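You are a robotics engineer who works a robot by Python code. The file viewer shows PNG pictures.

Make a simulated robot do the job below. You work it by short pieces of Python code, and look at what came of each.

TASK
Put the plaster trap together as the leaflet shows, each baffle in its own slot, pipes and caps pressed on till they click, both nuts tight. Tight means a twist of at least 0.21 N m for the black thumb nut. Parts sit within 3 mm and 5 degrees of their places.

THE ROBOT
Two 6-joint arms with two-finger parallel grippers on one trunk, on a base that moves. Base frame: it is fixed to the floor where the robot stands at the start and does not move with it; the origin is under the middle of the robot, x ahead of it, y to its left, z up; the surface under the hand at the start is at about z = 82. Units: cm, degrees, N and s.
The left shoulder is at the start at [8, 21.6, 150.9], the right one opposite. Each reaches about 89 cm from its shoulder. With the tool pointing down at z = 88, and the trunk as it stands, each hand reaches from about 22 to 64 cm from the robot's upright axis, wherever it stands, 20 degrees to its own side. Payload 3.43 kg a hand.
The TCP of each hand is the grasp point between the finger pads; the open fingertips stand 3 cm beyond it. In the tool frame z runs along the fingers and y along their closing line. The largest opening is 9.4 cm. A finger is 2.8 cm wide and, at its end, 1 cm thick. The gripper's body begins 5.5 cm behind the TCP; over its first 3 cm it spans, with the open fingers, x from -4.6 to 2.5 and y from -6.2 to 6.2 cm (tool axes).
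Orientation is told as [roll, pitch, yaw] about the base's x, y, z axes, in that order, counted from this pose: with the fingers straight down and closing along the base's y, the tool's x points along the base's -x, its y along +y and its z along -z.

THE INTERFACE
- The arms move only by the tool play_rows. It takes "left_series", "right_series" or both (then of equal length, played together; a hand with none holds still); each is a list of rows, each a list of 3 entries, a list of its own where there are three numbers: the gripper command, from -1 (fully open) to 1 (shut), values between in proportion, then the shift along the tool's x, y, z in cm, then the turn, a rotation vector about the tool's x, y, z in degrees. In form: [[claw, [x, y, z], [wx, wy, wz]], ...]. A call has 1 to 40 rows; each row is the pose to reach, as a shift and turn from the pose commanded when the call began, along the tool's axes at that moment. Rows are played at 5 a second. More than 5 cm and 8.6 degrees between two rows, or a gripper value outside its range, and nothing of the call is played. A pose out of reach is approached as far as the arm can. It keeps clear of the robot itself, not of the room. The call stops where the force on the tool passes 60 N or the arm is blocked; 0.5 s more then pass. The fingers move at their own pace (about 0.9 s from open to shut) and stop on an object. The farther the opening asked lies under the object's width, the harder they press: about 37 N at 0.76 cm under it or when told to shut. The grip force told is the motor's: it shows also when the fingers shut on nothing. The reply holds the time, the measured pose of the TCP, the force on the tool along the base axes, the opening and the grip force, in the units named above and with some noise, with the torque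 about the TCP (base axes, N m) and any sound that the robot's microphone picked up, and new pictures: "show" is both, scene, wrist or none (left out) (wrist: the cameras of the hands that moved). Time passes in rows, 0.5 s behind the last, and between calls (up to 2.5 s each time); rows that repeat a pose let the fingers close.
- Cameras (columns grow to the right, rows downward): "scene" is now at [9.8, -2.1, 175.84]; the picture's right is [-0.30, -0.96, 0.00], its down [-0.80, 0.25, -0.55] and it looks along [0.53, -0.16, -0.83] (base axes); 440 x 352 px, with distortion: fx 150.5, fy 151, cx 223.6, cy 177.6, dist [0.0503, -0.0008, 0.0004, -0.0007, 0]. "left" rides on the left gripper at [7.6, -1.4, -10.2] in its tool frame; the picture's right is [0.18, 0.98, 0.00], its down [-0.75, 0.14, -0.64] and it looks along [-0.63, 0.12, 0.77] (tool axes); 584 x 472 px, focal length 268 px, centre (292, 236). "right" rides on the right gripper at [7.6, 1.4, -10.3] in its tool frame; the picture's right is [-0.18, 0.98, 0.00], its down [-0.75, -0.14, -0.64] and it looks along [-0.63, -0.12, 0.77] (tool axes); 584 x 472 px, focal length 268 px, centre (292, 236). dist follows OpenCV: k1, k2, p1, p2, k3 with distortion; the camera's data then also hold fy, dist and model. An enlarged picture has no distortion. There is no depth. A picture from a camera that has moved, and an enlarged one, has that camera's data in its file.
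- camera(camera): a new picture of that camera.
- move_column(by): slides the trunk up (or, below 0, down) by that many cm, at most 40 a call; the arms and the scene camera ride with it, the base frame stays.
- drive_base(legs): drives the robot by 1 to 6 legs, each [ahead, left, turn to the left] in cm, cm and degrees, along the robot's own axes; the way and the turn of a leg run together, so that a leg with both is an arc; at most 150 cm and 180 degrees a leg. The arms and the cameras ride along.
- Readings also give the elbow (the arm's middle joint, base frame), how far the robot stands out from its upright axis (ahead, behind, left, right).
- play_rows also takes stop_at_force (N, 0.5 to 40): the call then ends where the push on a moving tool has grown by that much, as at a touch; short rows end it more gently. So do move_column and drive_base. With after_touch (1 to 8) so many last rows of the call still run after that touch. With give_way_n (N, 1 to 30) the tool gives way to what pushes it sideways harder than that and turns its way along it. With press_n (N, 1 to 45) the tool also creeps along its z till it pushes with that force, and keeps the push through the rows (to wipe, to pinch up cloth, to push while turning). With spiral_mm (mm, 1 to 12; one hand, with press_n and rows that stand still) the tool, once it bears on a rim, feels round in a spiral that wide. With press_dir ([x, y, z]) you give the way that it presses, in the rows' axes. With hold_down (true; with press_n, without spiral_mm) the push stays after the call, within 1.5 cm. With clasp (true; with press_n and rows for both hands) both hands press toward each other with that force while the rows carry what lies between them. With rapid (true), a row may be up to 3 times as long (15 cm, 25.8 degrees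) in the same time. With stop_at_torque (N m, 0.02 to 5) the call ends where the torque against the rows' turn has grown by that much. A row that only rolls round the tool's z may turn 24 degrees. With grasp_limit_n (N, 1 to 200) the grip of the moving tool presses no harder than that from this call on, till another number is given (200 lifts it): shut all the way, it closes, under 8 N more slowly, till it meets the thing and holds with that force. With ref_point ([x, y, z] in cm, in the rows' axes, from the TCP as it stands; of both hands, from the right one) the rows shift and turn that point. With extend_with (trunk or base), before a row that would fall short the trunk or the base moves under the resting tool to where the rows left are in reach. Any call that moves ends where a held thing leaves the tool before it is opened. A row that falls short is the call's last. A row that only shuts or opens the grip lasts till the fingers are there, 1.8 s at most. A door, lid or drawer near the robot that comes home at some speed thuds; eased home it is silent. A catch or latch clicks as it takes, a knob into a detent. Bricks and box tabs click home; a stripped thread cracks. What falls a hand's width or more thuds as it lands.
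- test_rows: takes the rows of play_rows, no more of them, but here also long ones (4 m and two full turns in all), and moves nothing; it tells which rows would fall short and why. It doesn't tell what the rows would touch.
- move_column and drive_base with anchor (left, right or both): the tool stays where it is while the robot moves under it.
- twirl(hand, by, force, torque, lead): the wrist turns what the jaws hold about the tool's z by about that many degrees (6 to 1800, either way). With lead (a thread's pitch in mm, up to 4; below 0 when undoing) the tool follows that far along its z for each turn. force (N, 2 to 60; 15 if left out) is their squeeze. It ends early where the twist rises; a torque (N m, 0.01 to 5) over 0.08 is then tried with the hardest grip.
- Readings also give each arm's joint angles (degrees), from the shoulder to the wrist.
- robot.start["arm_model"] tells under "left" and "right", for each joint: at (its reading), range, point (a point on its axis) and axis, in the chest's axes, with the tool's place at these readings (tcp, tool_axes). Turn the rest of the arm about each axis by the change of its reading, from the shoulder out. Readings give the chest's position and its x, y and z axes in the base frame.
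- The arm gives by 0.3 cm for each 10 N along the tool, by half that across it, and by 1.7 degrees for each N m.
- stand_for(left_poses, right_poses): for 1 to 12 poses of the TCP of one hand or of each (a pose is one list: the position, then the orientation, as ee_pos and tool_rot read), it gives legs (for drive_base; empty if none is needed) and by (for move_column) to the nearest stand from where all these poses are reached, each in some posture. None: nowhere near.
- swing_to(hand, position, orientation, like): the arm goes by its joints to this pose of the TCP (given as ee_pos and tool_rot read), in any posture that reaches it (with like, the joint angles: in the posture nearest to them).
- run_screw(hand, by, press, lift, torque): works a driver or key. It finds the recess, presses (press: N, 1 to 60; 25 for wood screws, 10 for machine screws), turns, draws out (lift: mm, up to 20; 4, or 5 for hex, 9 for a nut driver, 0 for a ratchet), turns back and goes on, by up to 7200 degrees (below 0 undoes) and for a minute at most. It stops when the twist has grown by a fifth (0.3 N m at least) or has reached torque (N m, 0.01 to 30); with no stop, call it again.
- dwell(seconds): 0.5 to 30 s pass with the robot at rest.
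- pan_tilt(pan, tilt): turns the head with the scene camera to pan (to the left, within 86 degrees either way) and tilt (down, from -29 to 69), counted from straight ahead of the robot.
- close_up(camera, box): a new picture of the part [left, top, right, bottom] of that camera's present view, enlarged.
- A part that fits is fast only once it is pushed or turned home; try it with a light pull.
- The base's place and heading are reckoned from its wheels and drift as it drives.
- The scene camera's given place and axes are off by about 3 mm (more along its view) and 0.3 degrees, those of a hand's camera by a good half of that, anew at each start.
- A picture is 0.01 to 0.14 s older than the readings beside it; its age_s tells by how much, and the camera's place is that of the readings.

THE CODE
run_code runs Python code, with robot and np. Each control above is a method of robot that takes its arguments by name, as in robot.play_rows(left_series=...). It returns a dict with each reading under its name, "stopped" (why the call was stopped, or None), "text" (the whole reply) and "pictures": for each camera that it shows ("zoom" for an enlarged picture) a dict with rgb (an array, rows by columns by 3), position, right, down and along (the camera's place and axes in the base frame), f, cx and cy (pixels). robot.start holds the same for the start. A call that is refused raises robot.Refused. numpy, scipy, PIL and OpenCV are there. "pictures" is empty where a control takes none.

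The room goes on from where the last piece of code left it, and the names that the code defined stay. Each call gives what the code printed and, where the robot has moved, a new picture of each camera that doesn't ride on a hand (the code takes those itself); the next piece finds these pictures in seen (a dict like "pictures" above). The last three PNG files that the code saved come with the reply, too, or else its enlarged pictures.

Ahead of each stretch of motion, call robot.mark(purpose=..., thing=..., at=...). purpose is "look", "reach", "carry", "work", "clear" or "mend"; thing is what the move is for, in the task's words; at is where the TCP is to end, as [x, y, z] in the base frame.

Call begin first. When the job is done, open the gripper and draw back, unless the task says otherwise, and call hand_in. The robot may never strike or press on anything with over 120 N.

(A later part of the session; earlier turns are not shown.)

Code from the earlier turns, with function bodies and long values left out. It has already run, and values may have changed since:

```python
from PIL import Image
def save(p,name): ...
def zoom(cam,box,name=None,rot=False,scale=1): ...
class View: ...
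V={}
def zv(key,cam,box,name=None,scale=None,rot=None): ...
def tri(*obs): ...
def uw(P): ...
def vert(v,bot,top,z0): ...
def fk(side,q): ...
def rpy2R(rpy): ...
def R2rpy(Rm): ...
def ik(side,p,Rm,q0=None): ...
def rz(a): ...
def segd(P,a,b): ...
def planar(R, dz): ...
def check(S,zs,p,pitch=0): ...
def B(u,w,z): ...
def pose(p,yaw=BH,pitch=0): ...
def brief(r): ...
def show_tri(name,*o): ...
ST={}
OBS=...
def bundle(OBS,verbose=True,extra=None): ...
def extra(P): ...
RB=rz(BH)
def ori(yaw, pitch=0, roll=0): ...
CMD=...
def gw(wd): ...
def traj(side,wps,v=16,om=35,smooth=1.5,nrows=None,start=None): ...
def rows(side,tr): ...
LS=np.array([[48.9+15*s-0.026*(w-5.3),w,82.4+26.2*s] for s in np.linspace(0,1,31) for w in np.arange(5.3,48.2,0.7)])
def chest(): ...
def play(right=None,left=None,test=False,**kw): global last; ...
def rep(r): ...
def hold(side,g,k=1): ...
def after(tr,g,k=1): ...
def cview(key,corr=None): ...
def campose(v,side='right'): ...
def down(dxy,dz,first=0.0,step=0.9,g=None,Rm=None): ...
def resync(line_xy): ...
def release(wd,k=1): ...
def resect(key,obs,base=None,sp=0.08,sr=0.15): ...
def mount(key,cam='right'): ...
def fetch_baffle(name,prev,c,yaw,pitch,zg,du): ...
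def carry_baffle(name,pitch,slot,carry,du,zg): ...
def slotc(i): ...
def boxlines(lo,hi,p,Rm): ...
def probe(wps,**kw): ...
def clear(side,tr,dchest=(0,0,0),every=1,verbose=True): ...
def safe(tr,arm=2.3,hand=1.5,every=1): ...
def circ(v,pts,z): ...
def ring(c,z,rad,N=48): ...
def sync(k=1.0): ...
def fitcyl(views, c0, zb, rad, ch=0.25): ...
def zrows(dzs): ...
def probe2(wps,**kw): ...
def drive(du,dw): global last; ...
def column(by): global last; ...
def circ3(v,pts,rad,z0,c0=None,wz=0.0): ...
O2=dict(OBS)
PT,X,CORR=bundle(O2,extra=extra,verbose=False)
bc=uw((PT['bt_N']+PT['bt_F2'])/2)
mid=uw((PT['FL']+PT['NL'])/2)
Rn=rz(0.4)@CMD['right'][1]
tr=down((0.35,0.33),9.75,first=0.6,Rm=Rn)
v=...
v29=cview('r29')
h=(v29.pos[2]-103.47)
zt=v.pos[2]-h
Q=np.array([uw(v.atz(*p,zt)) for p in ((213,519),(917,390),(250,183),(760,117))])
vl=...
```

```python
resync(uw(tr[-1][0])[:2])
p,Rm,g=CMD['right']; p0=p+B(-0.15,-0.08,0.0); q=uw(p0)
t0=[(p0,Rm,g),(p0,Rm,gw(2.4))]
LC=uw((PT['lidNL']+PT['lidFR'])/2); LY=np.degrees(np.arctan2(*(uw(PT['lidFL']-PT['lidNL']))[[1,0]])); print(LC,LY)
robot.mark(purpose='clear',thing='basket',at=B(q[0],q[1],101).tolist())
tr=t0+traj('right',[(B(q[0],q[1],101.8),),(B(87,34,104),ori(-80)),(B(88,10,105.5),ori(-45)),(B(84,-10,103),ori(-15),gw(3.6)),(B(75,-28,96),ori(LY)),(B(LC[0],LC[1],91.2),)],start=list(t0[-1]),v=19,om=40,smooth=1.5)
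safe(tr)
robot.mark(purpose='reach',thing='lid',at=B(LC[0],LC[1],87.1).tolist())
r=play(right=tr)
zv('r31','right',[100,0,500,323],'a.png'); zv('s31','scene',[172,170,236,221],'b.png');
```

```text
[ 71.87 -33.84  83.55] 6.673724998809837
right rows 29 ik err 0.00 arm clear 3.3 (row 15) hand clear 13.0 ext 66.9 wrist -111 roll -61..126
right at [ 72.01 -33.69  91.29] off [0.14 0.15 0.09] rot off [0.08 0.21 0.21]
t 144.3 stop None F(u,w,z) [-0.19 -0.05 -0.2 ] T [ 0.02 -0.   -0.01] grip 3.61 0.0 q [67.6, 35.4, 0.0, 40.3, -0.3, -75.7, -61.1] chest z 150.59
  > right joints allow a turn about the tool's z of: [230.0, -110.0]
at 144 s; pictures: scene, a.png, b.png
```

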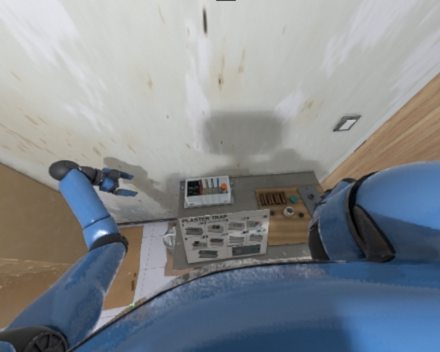

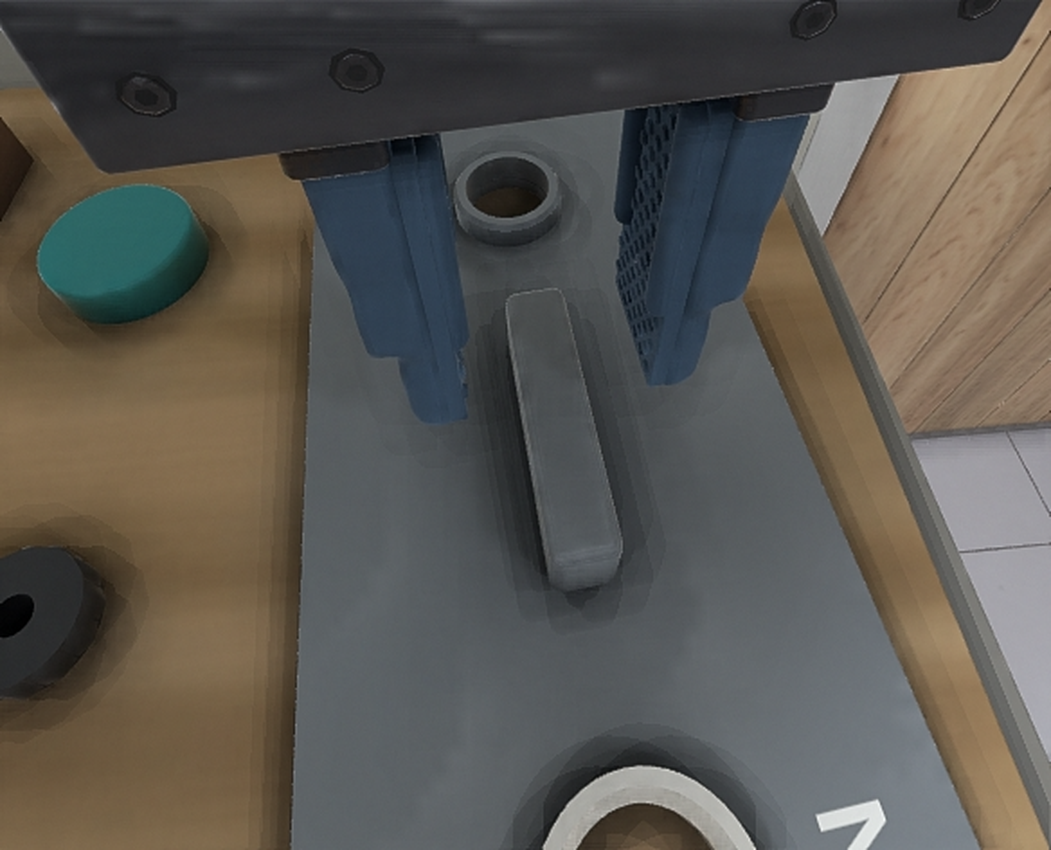

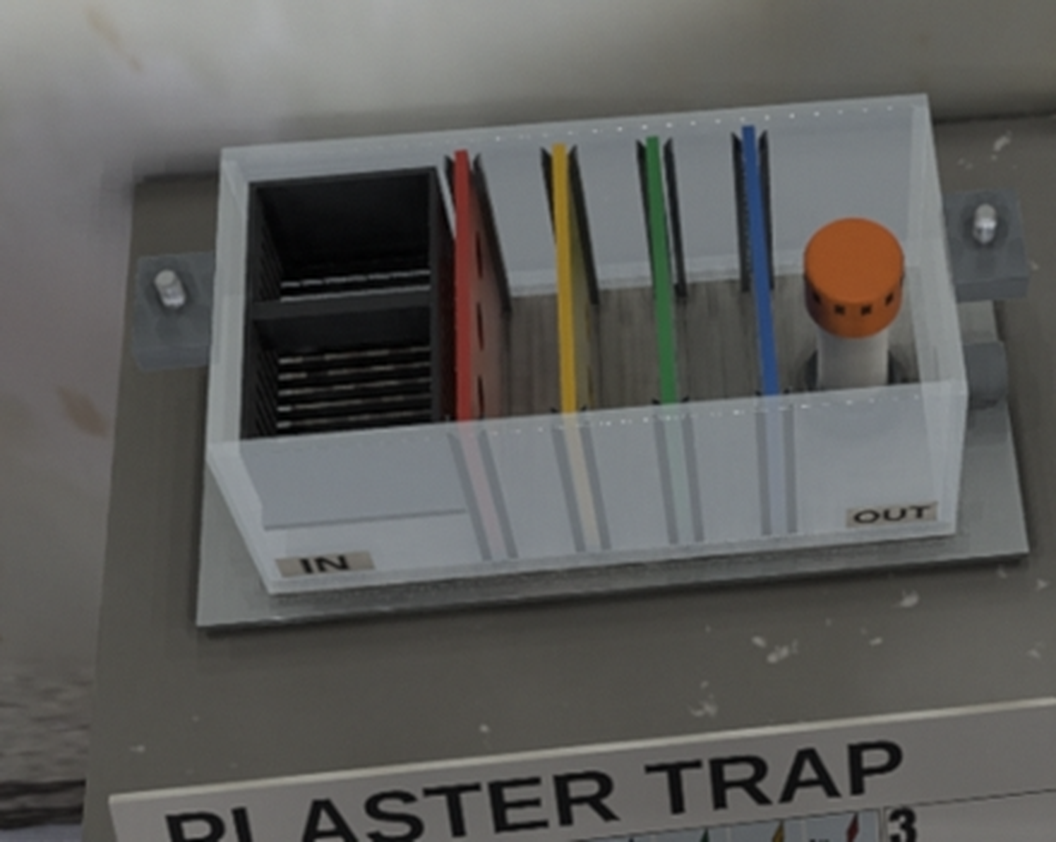

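```python
ST['r31']=('right','r31',3); ST['s31']=('scene','s31',3)
OBS['hFL']=[('r31',506,295),('r_lid',499,100)]; OBS['hFR']=[('r31',563,288),('r_lid',540,98),('s3b',622,351)]; OBS['hNR']=[('r31',621,543),('r_lid',577,241)]; OBS['hNL']=[('r31',549,554),('r_lid',532,243)]
OBS['ringO'].append(('r31',507,186)); OBS['teal'].append(('r31',116,240)); OBS['nutR'].append(('r31',12,615))
OBS['lidholeI']=[('r_lid',627,643),('r26',1056,256)]
for k,p in {'studI':(165,277),'studO':(985,213),'FL':(222,149),'FR':(926,94),'NL':(207,457),'NR':(966,392)}.items(): OBS[k].append(('s31',*p))
PT,X,CORR=bundle(OBS,extra=extra,verbose=False); print(X[:18].reshape(3,6))
for k in ('hFL','hFR','hNR','hNL','ringO','ringI','lidholeO','lidholeI','lidNL','lidFL','lidFR','teal','nutR'): print(k,uw(PT[k]))
print('drift',uw(cview('r31').pos-mount('r31').pos))
vm=mount('r31'); zh=np.mean([uw(PT[k])[2] for k in ('hFL','hFR','hNR','hNL')])
Q=np.array([uw(vm.atz(*p,zh)) for p in ((506,295),(563,288),(621,543),(549,554))]); HC=Q.mean(0); print(Q,HC)
e1=uw(vm.atz(291,845,83.55))-uw(vm.atz(314,240,83.55)); e2=uw(vm.atz(980,845,83.55))-uw(vm.atz(746,302,83.55)); print(np.degrees(np.arctan2(-e1[1],-e1[0])),np.degrees(np.arctan2(-e2[1],-e2[0])))
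v=cview('s31'); print('basket far corners',uw(v.atz(248,181,94.2)),uw(v.atz(437,166,94.2)))
```

```text
[[ 0.11 -0.01  0.38  0.26  0.33  0.05]
 [-0.06  0.01  0.02 -0.17  0.1   0.05]
 [-0.04  0.03 -0.14 -0.08  0.04  0.13]]
hFL [ 75.28 -32.67  85.98]
hFR [ 75.16 -34.19  86.3 ]
hNR [ 68.75 -34.95  85.94]
hNL [ 68.63 -33.42  85.91]
ringO [ 80.59 -32.76  84.64]
ringI [ 62.83 -34.9   84.37]
lidholeO [ 86.77 -32.13  83.56]
lidholeI [ 56.92 -35.53  83.75]
lidNL [ 54.82 -29.25  83.42]
lidFL [ 87.44 -25.43  83.53]
lidFR [ 88.92 -38.46  83.63]
teal [ 79.24 -20.38  84.46]
nutR [ 68.54 -21.53  84.4 ]
drift [ 0.19  0.11 -0.  ]
[[ 75.05 -32.82  86.03]
 [ 75.18 -34.38  86.03]
 [ 68.54 -35.07  86.03]
 [ 68.42 -33.53  86.03]] [ 71.8  -33.95  86.03]
6.560951338547781 6.278007273310807
basket far corners [91.49 48.48 94.2 ] [91.71 41.24 94.2 ]
at 144 s; pictures: none, as the robot has not moved
```

```python
sync()
robot.mark(purpose='reach',thing='lid',at=B(HC[0],HC[1],87.0).tolist())
r=column(-4.3)
p,Rm,g=CMD['right']; p1=B(HC[0],HC[1],uw(p)[2]); Rm=ori(6.3)
r=play(right=[(p1,Rm,gw(3.0)),(p1,Rm,gw(3.0)),(p1,Rm,1.0),(p1,Rm,1.0)],grasp_limit_n=35)
zv('r32','right',[100,0,500,323],'a.png')
assert 1.1<r['right_gripper_width']<1.7 and np.linalg.norm(r['right_ft_force'])<12
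robot.mark(purpose='carry',thing='lid',at=B(86.2,35.55,101.5).tolist())
r=column(4.3)
zv('r33','right',[100,0,500,323],'b.png')
```

```text
right [ 72.01 -33.82  86.93] off [ 0.01 -0.14 -0.06]
left [ 78.73  71.12 109.09] off [-0.24 -0.17  0.01]
t 145.4 stop None F(u,w,z) [ 0.02 -0.92  0.3 ] T [-0.02  0.01 -0.01] grip 3.61 0.0 q [67.6, 35.5, 0.0, 39.8, -0.3, -75.4, -61.0] chest z 146.37
right at [ 71.76 -33.85  86.96] off [-0.04  0.1  -0.04] rot off [-0.14  0.39  0.08]
t 146.8 stop None F(u,w,z) [-0.2  -0.87  0.9 ] T [ 0.02 -0.    0.01] grip 1.55 37.5 q [67.9, 35.4, 0.0, 39.9, -0.3, -75.4, -60.9] chest z 146.37
  > left_mean force: [-0.05, 0.0, -0.15]
  > right_mean force: [-0.02, 0.07, 0.3]
  > right joints allow a turn about the tool's z of: [230.0, -110.0]
right [ 71.73 -33.89  91.04] off [-0.07  0.06 -0.25]
left [ 78.87  71.04 113.33] off [-0.1  -0.25 -0.05]
t 148.0 stop None F(u,w,z) [ 0.56 -0.58 -4.  ] T [ 0.01 -0.01 -0.02] grip 1.55 37.2 q [67.9, 35.3, 0.0, 40.4, -0.3, -75.7, -61.0] chest z 150.54
at 148 s; pictures: scene, a.png, b.png
```

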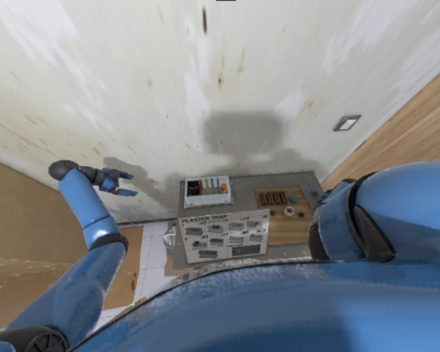

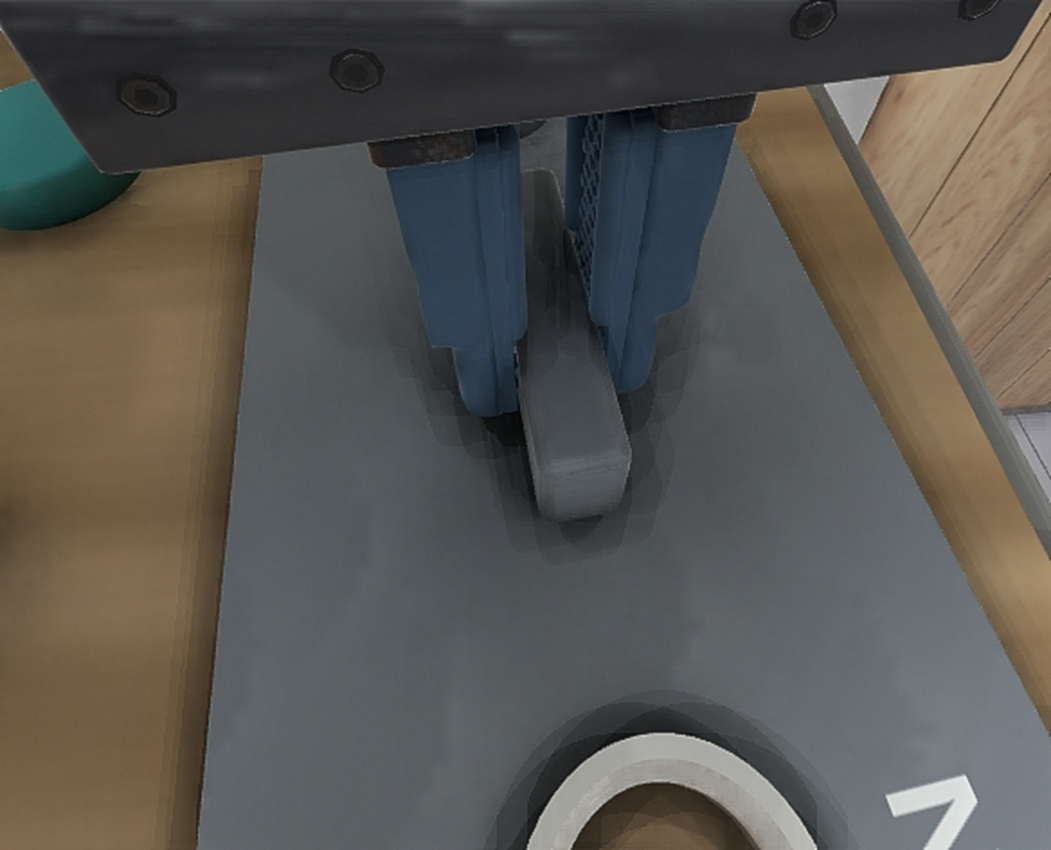

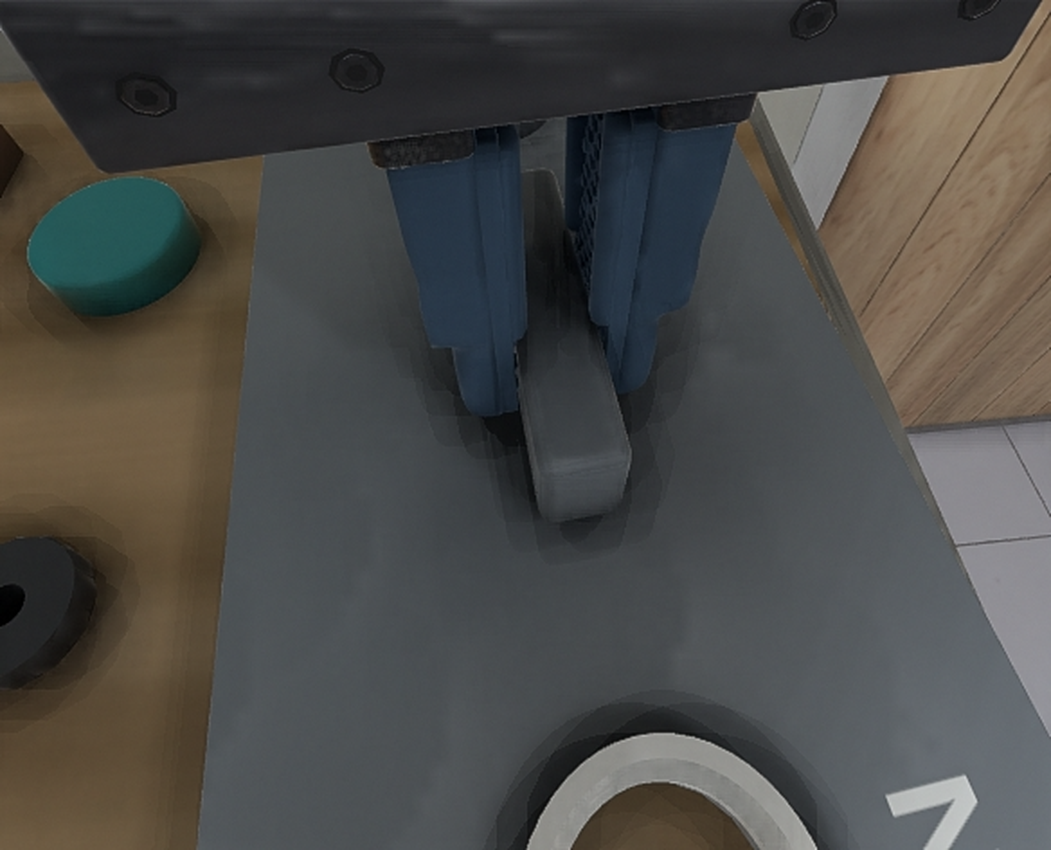

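```python
print('wall',uw(V['r1'].atz(525,421,82.2)),uw(V['l1b'].atz(700,290,82.2)))
def lidcheck(tr):
    pts=np.array([[x,y,z] for x in np.linspace(-16.5,16.5,23) for y in (-6.6,6.6) for z in (3.4,4.0)]+[[x,y,4.0] for x in (-16.5,16.5) for y in np.linspace(-6.6,6.6,9)])
    out=[]
    for p,Rm,g in tr:
        Q=(p+pts@Rm.T)@RB
        d=np.linalg.norm(Q[:,None]-LS[None],axis=2).min(); over=Q[(Q[:,1]>17)]
        out.append([d,Q[:,0].max(),over[:,2].min() if len(over) else 200])
    out=np.array(out); print('lid: leaflet %.1f  max u %.1f  lowest over tank %.1f'%(out[:,0].min(),out[:,1].max(),out[:,2].min()))
sync(0.5); q=uw(CMD['right'][0])
SI=uw(PT['studI']); SO=uw(PT['studO']); TYY=np.degrees(np.arctan2(SO[0]-SI[0],SI[1]-SO[1])); print(SI,SO,TYY)
tgt=B((SI[0]+SO[0])/2,(SI[1]+SO[1])/2,101.8)
tr=traj('right',[(B(q[0]+1,q[1]+1.5,95.5),ori(0)),(B(77,-22,101),ori(-50)),(B(83,-10,104),ori(-84)),(B(87,8,105),ori(-90+TYY)),(B(86.5,28,103.7),),(tgt,)],v=16,om=35,smooth=1.5)
lidcheck(tr); safe(tr)
r=play(right=tr)
zv('l34','left',[160,110,330,247],'a.png'); zv('s34','scene',[172,170,236,221],'b.png'); zv('r34','right',[100,0,500,323],'c.png');
```

```text
wall [101.37  -9.26  82.2 ] [100.71  23.74  82.2 ]
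[85.75 50.58 96.81] [86.63 20.54 96.76] 1.6696532639129364
lid: leaflet 11.1  max u 94.0  lowest over tank 97.8
right rows 30 ik err 0.00 arm clear 3.1 (row 21) hand clear 16.2 ext 65.9 wrist -111 roll -60..118
right at [ 86.24  35.68 102.04] off [0.04 0.13 0.24] rot off [-0.    0.1   0.21]
t 154.5 stop None F(u,w,z) [-0.51  0.39 -3.7 ] T [ 0.02  0.   -0.03] grip 1.55 37.0 q [-15.9, 28.2, 0.0, 72.3, 0.0, -100.5, 117.4] chest z 150.54
  > right joints allow a turn about the tool's z of: [50.0, -290.0]
at 154 s; pictures: scene, a.png, b.png, c.png
```

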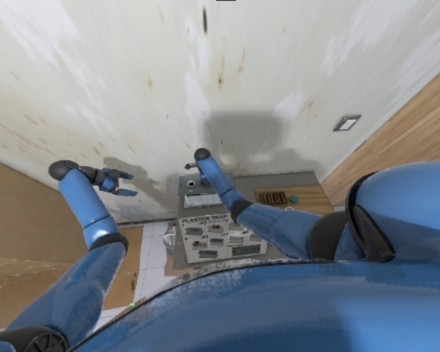

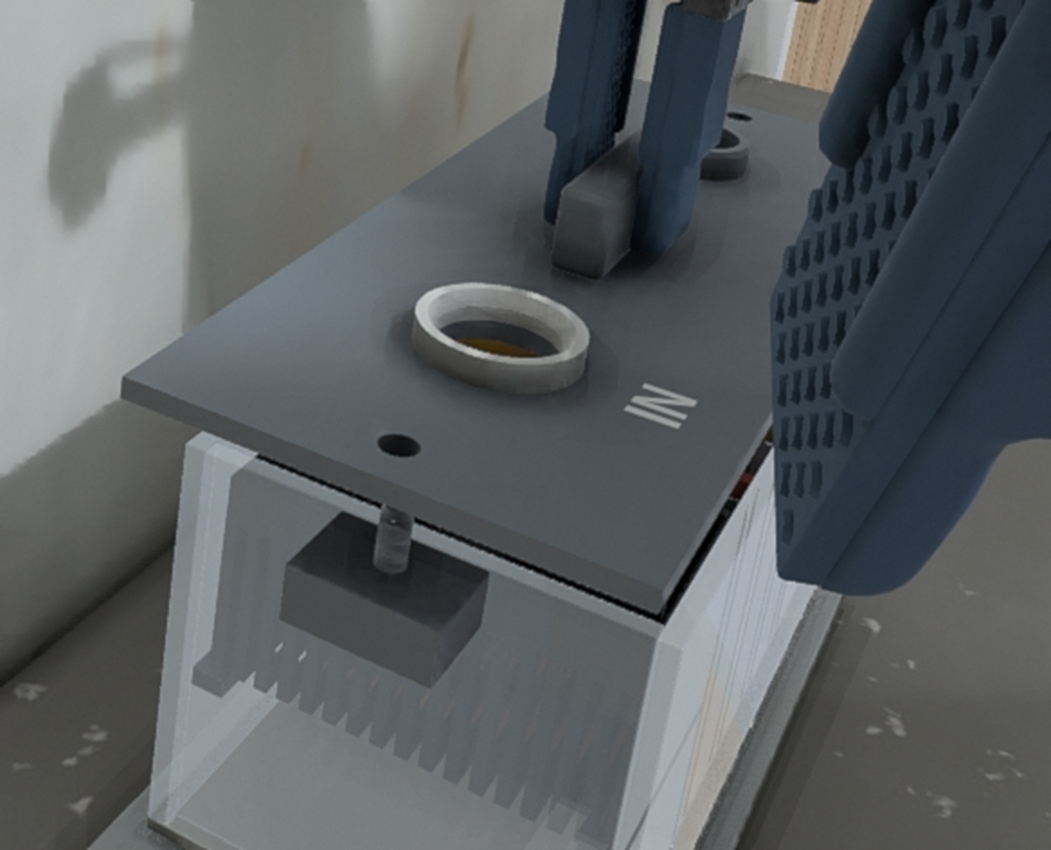

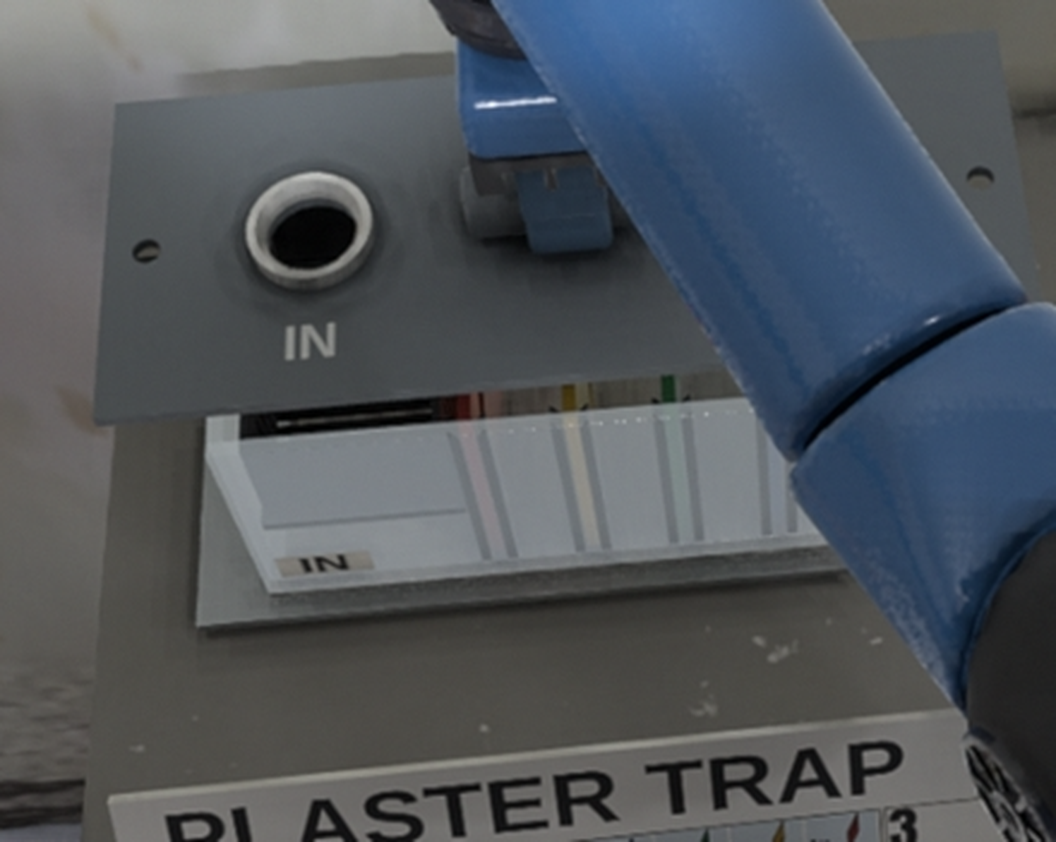

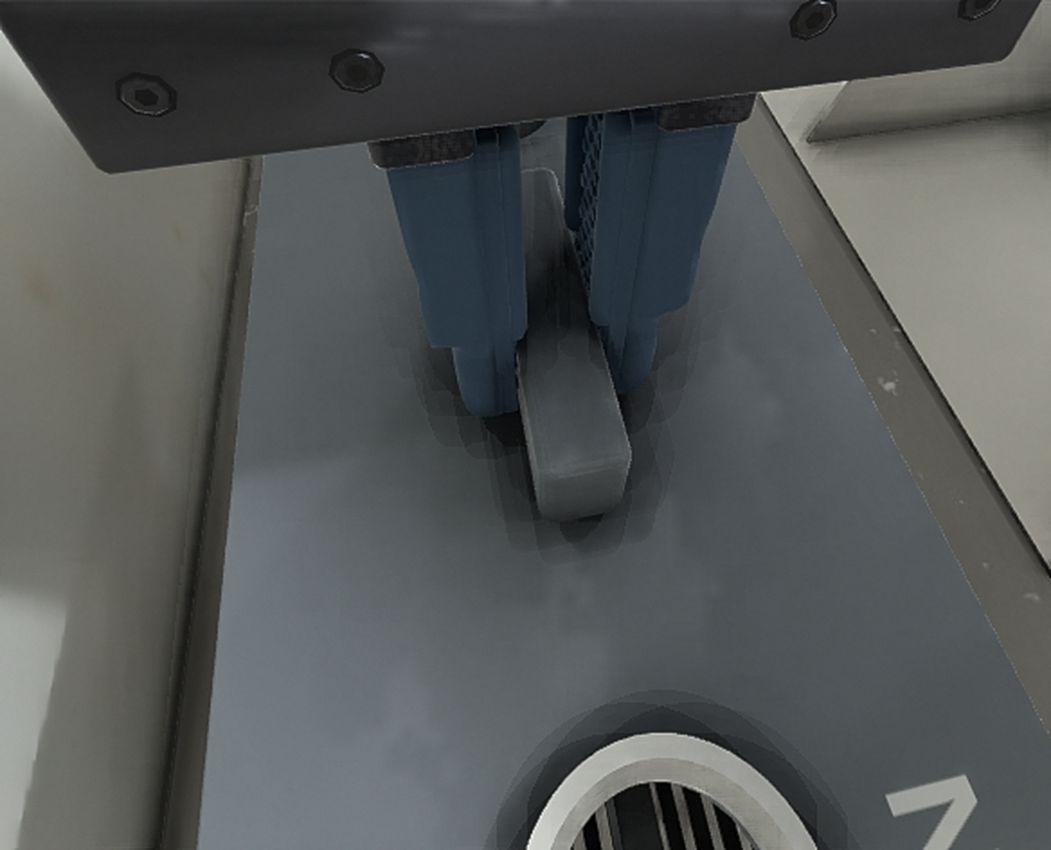

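```python
vs=resect('s34',{},cview('s31'))
vl=resect('l34',{'FL':(186,445),'NL':(685,646),'blkI_F':(286,566),'blkI_N':(440,630),'ledgeF':(194,668)},cview('l29'),sp=0.08,sr=0.06)
HI,e1=tri((vs,146,251),(vl,399,446)); HO,e2=tri((vs,980,177),(vl,740,117)); print(uw(HI),e1,uw(HO),e2,np.linalg.norm(HI-HO))
c1,e=tri((vs,115,103),(vl,121,377)); c2,e_=tri((vs,94,417),(vl,664,585)); print(uw(c1),e,uw(c2),e_)
print('studs',SI,SO)
dI=SI-uw(HI); dO=SO-uw(HO); print(dI,dO,'yaw',np.degrees((dO[0]-dI[0])/30))
print('check',vs.proj(PT['studI']),vs.proj(PT['studO']),vl.proj(PT['studI']))
```

```text
l34 resect [ 0.18  0.1  -0.14  0.05 -0.06  0.04] max px 2.6
[85.84 50.89 98.56] [0.02 0.02] [86.95 20.8  98.64] [0.05 0.05] 30.113596818719774
[92.41 52.62 98.53] [0.02 0.02] [79.23 52.07 98.62] [0.03 0.03]
studs [85.75 50.58 96.81] [86.63 20.54 96.76]
[-0.09 -0.32 -1.76] [-0.32 -0.26 -1.88] yaw -0.439283565272855
check [165.53 278.08] [985.36 212.61] [398.37 507.5 ]
at 154 s; pictures: none, as the robot has not moved
```

```python
p,Rm,g=CMD['right']; p1=p+B(-0.2,-0.29,-0.9); Rn=rz(-0.44)@Rm
r=play(right=[(p+B(-0.15,-0.2,-0.4),rz(-0.3)@Rm,g),(p1,Rn,g)])
zv('l35','left',[160,110,330,247],'a.png'); zv('s35','scene',[172,170,236,221],'b.png');
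```

```text
right at [ 86.03  35.4  101.03] off [0.04 0.13 0.13] rot off [-0.    0.1   0.05]
t 155.9 stop None F(u,w,z) [ 0.41 -0.   -3.6 ] T [ 0.01  0.01 -0.01] grip 1.55 37.2 q [-15.9, 27.4, 0.0, 72.0, 0.1, -99.4, 117.9] chest z 150.54
  > right joints allow a turn about the tool's z of: [50.0, -290.0]
at 156 s; pictures: scene, a.png, b.png
```

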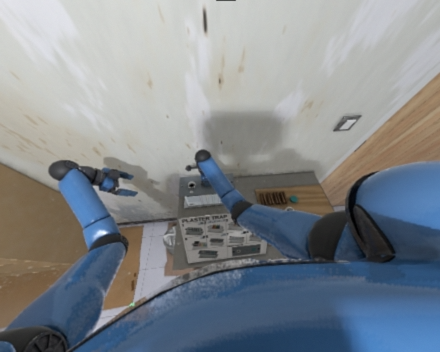

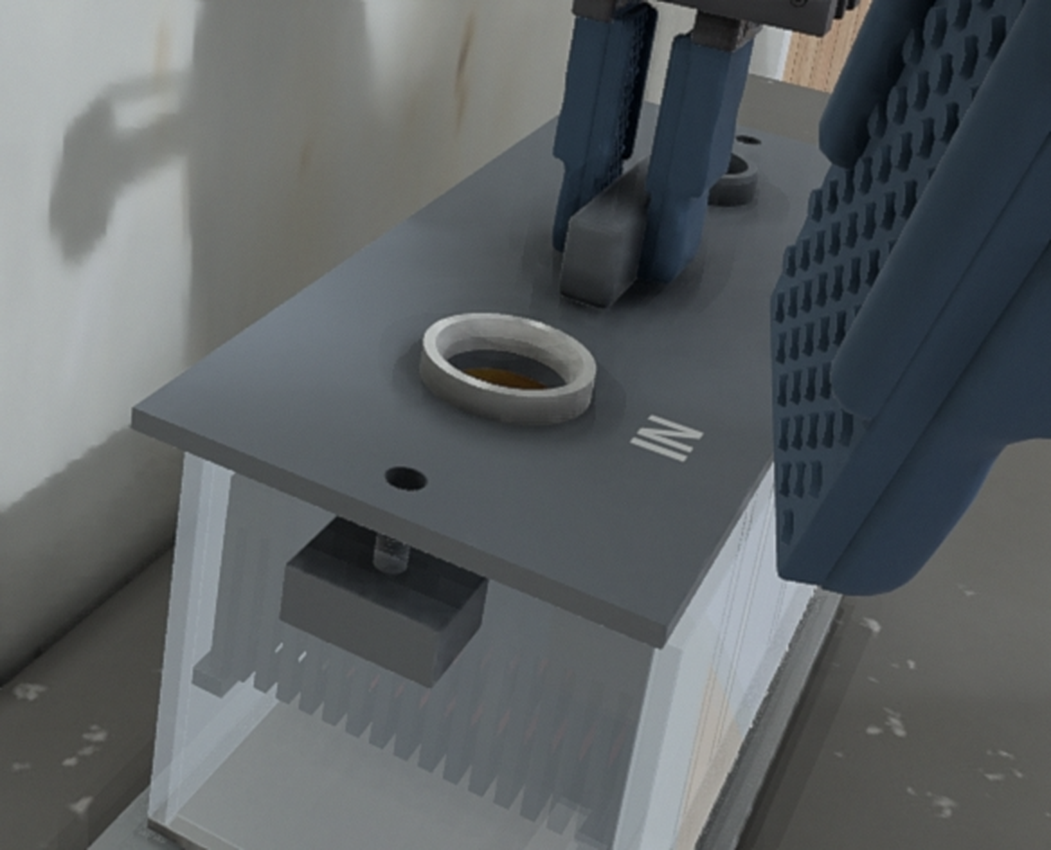

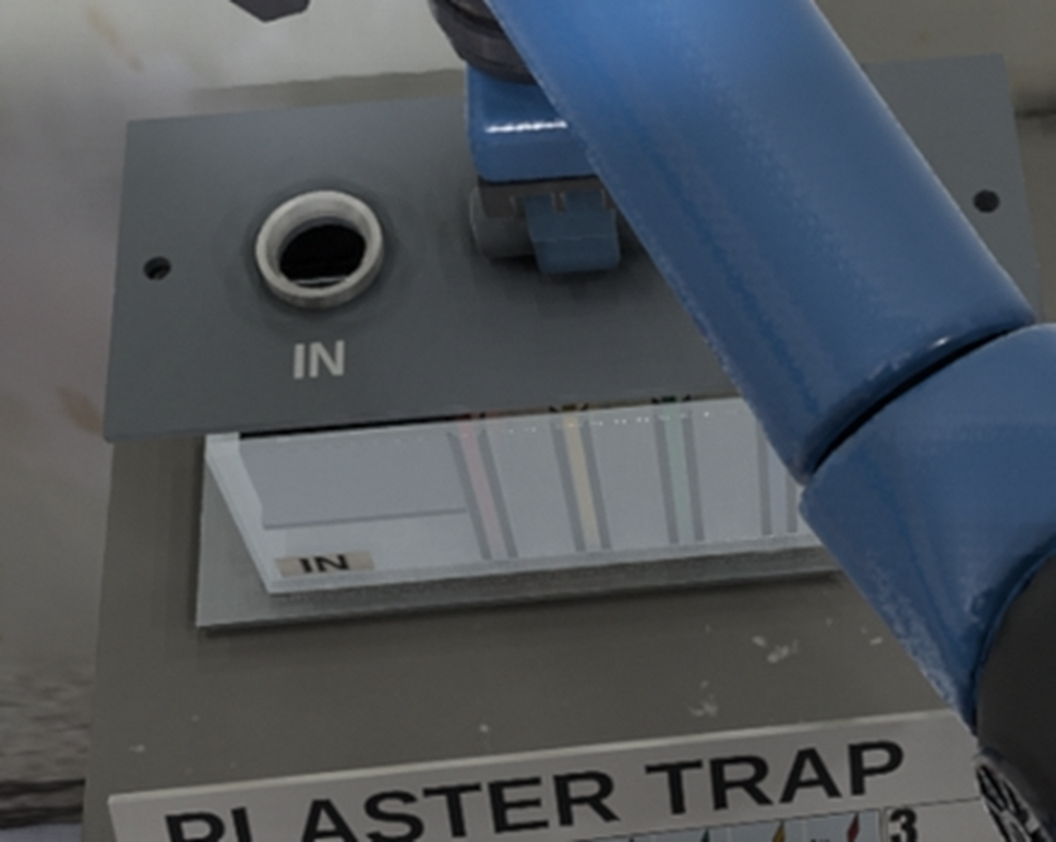

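```python
HI,e1=tri((vs,157,268),(vl,406,479)); HO,e2=tri((vs,986,201),(vl,749,140)); dI=SI-uw(HI); dO=SO-uw(HO); print(dI,dO,e1,e2)
d=(dI+dO)/2; assert np.abs(d[:2]).max()<0.2
tr=down(d[:2],2.3,first=0.15,step=0.25); safe(tr)
r=play(right=tr,stop_at_force=9)
zv('l36','left',[160,110,330,247],'a.png'); zv('s36','scene',[172,170,236,221],'b.png');
```

```text
[ 0.11 -0.11 -0.88] [ 0.15 -0.04 -1.  ] [0.02 0.02] [0.03 0.03]
right rows 10 ik err 0.00 arm clear 4.1 (row 9) hand clear 17.9 ext 60.8 wrist -99 roll 118..118
right at [86.04 35.35 99.07] off [-0.08  0.15  0.47] rot off [0.2  0.   0.15]
t 158.6 stop stopped in row 10 (right hand): the force on the tool changed by as much as was asked; the commanded pose now lies on the row's line, as far along as the tool got F(u,w,z) [ 2.43  0.6  -3.1 ] T [-0.01 -0.12  0.08] grip 1.55 36.5 q [-15.8, 27.3, 0.0, 68.8, 0.2, -96.0, 117.7] chest z 150.53
  > right joints allow a turn about the tool's z of: [50.0, -290.0]
  > stopped in row 10 (right hand): the force on the tool changed by as much as was asked; the commanded pose now lies on the row's line, as far along as the tool got
at 159 s; pictures: scene, a.png, b.png
```

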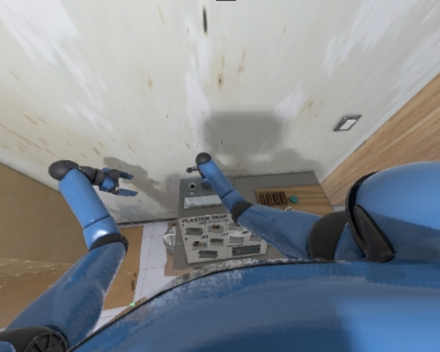

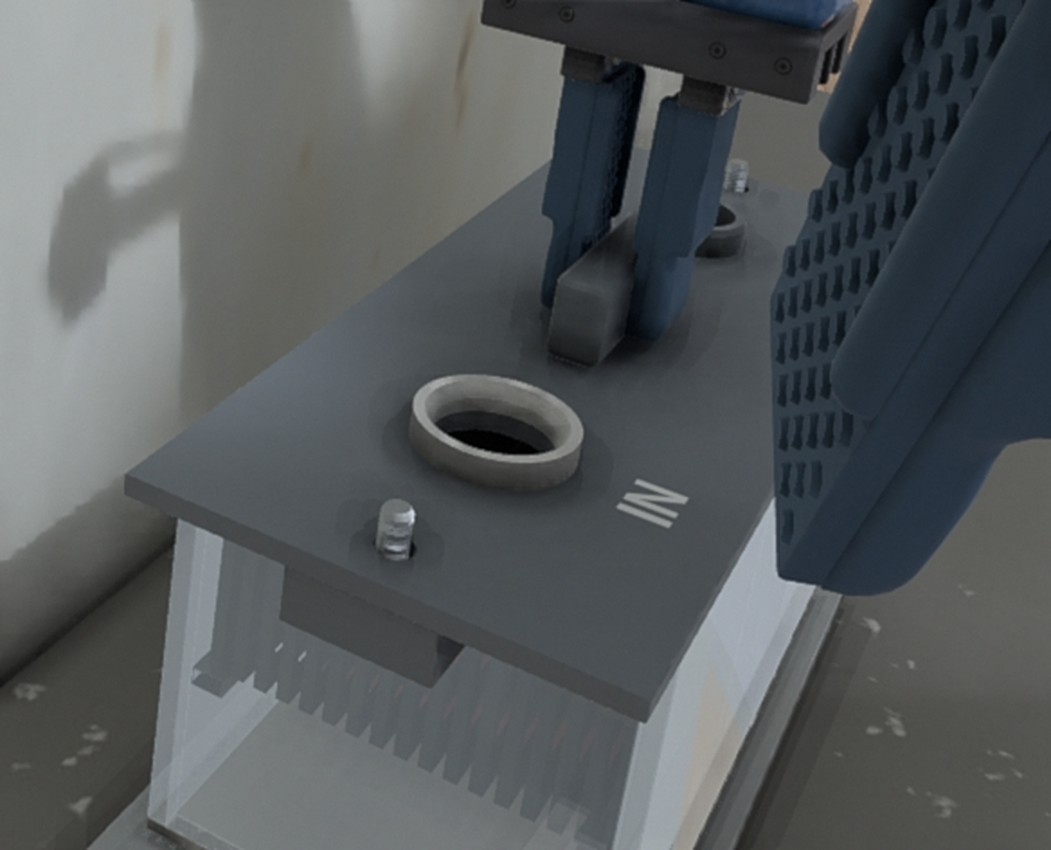

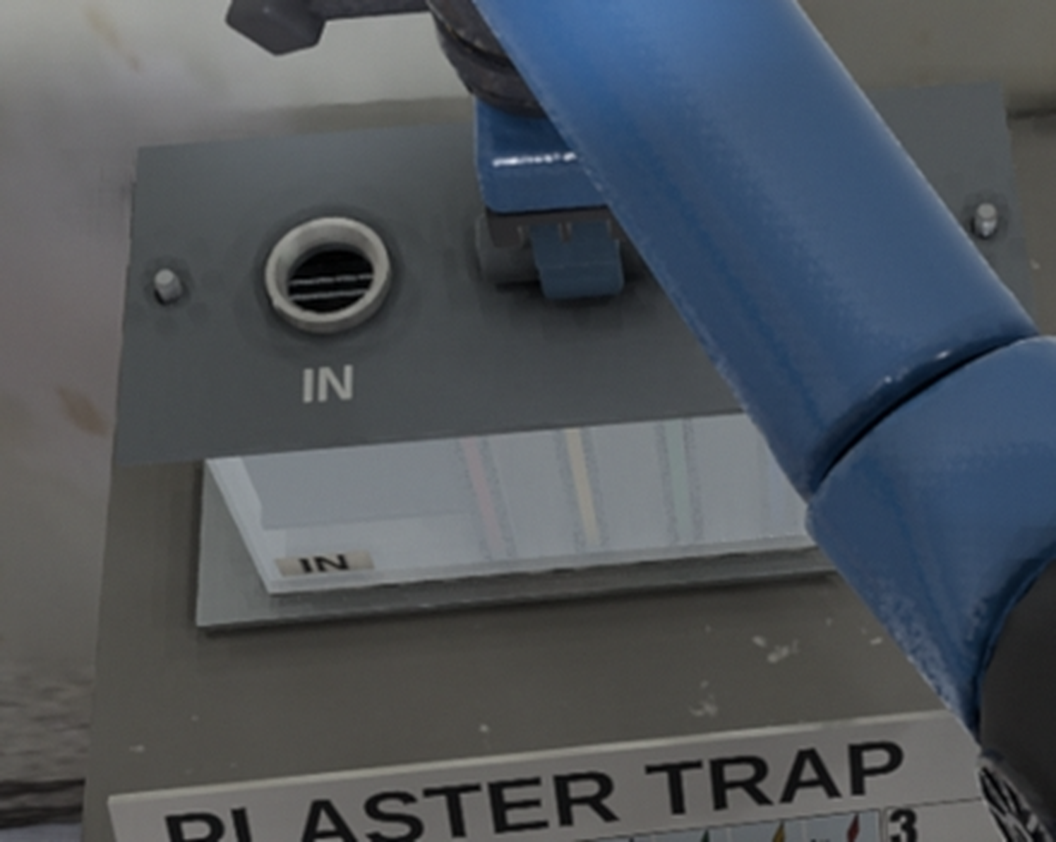

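```python
resync(uw(tr[-1][0])[:2])
p,Rm,g=CMD['right']; p0=p+B(0,0,-0.08); q=uw(p0)
t0=[(p0,Rm,gw(3.2))]
robot.mark(purpose='clear',thing='lid',at=B(q[0],q[1],103).tolist())
tr=t0+traj('right',[(B(q[0],q[1],103.3),),(B(87.5,22,105),ori(-65)),(B(88,6,105.3),ori(-40)),(B(83,-12,102),ori(-10),gw(4.6)),(B(72,-21,95),ori(0)),(B(68.3,-21.65,90.8),)],start=list(t0[-1]),v=19,om=40,smooth=1.5)
safe(tr)
robot.mark(purpose='reach',thing='thumb nut',at=B(68.35,-21.64,86.3).tolist())
r=play(right=tr)
zv('r37','right',[130,0,470,275],'a.png'); zv('l37','left',[230,140,300,197],'b.png');
```

```text
right rows 23 ik err 0.00 arm clear 3.3 (row 9) hand clear 13.1 ext 60.6 wrist -111 roll -49..118
right at [ 68.31 -21.81  91.09] off [ 0.01 -0.16  0.29] rot off [-0.    0.2   0.08]
t 164.1 stop None F(u,w,z) [0.24 0.68 1.  ] T [-0.01 -0.   -0.02] grip 4.6 0.2 q [62.2, 10.9, 0.0, 78.4, -0.1, -89.4, -49.0] chest z 150.54
  > right joints allow a turn about the tool's z of: [220.0, -120.0]
at 164 s; pictures: scene, a.png, b.png
```

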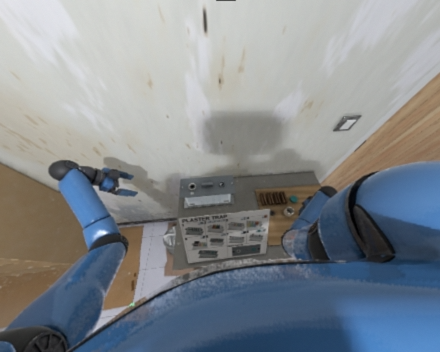

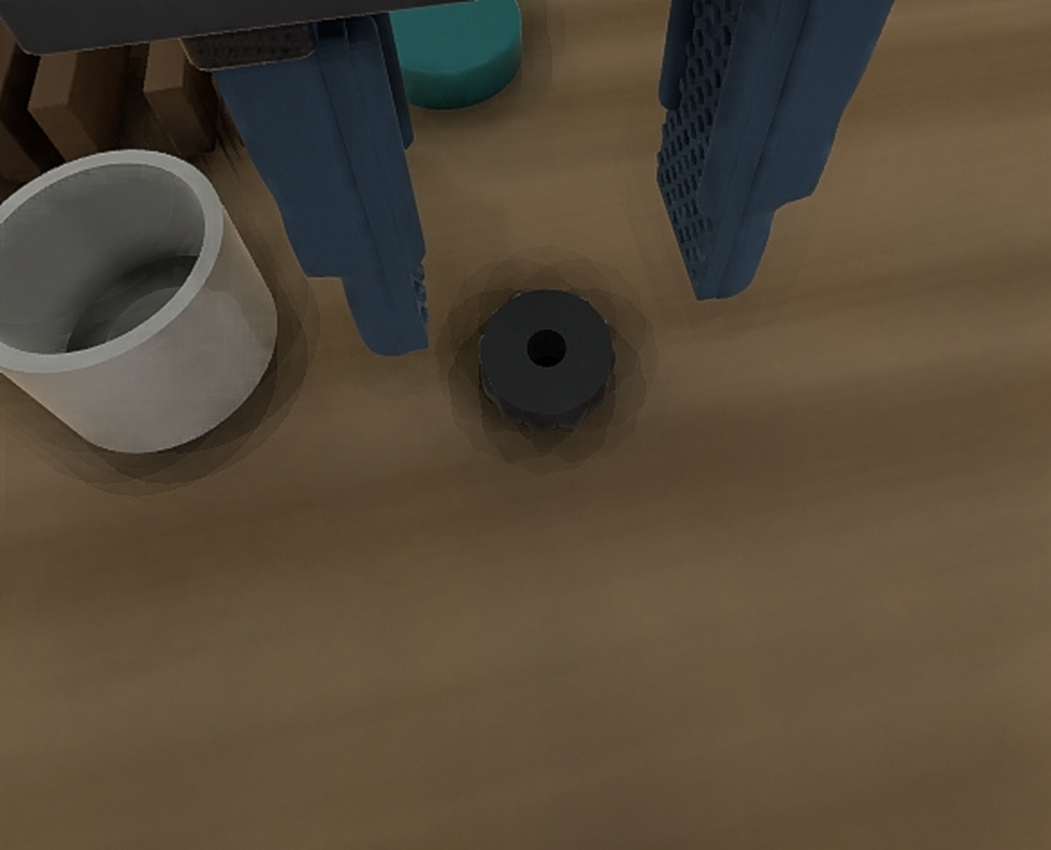

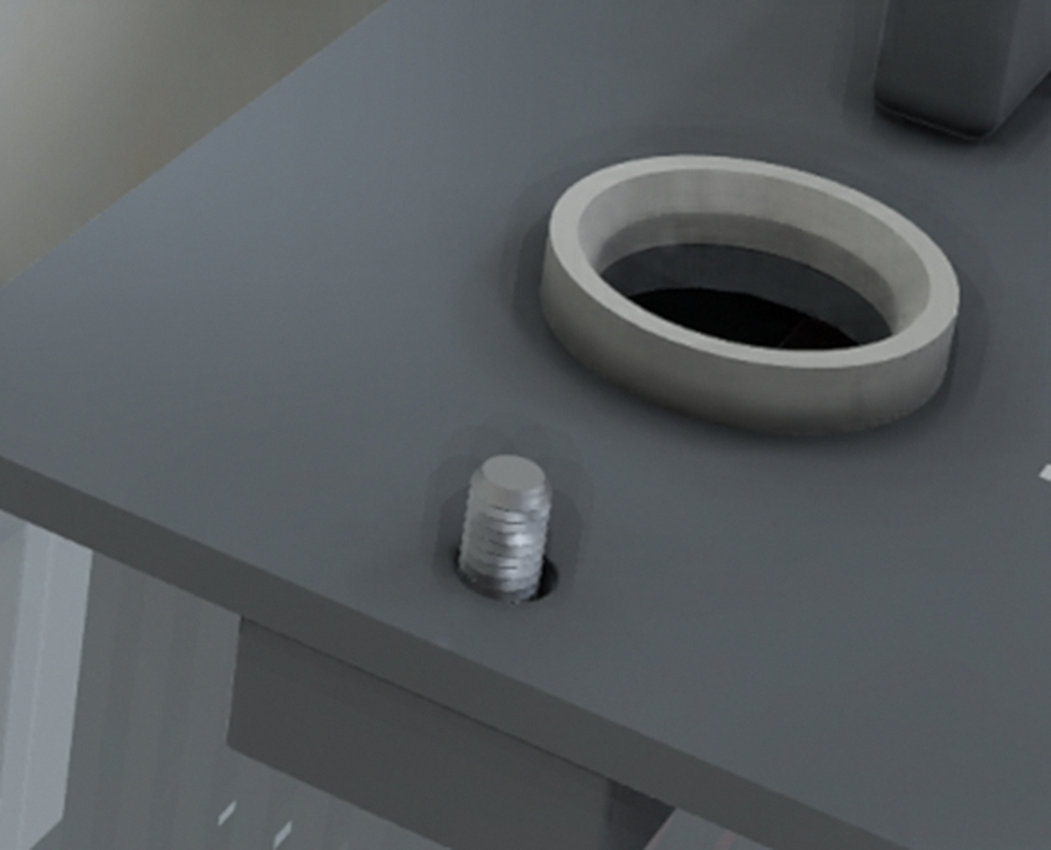

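```python
zv('r37z','right',[250,115,340,188]); V['r37z'].show('a.png',gain=(0,110))
vm=mount('r37z'); 
V['l13'].im.crop((240,420,360,520)).resize((960,800),Image.LANCZOS).point(lambda x:min(255,x*2)).save('b.png')
zv('r37w','right',[380,80,530,240],'c.png');
print(uw(mount('r37').atz(546,348,84.4)))
```

```text
[ 68.39 -21.67  84.4 ]
at 164 s; pictures: a.png, b.png, c.png
```

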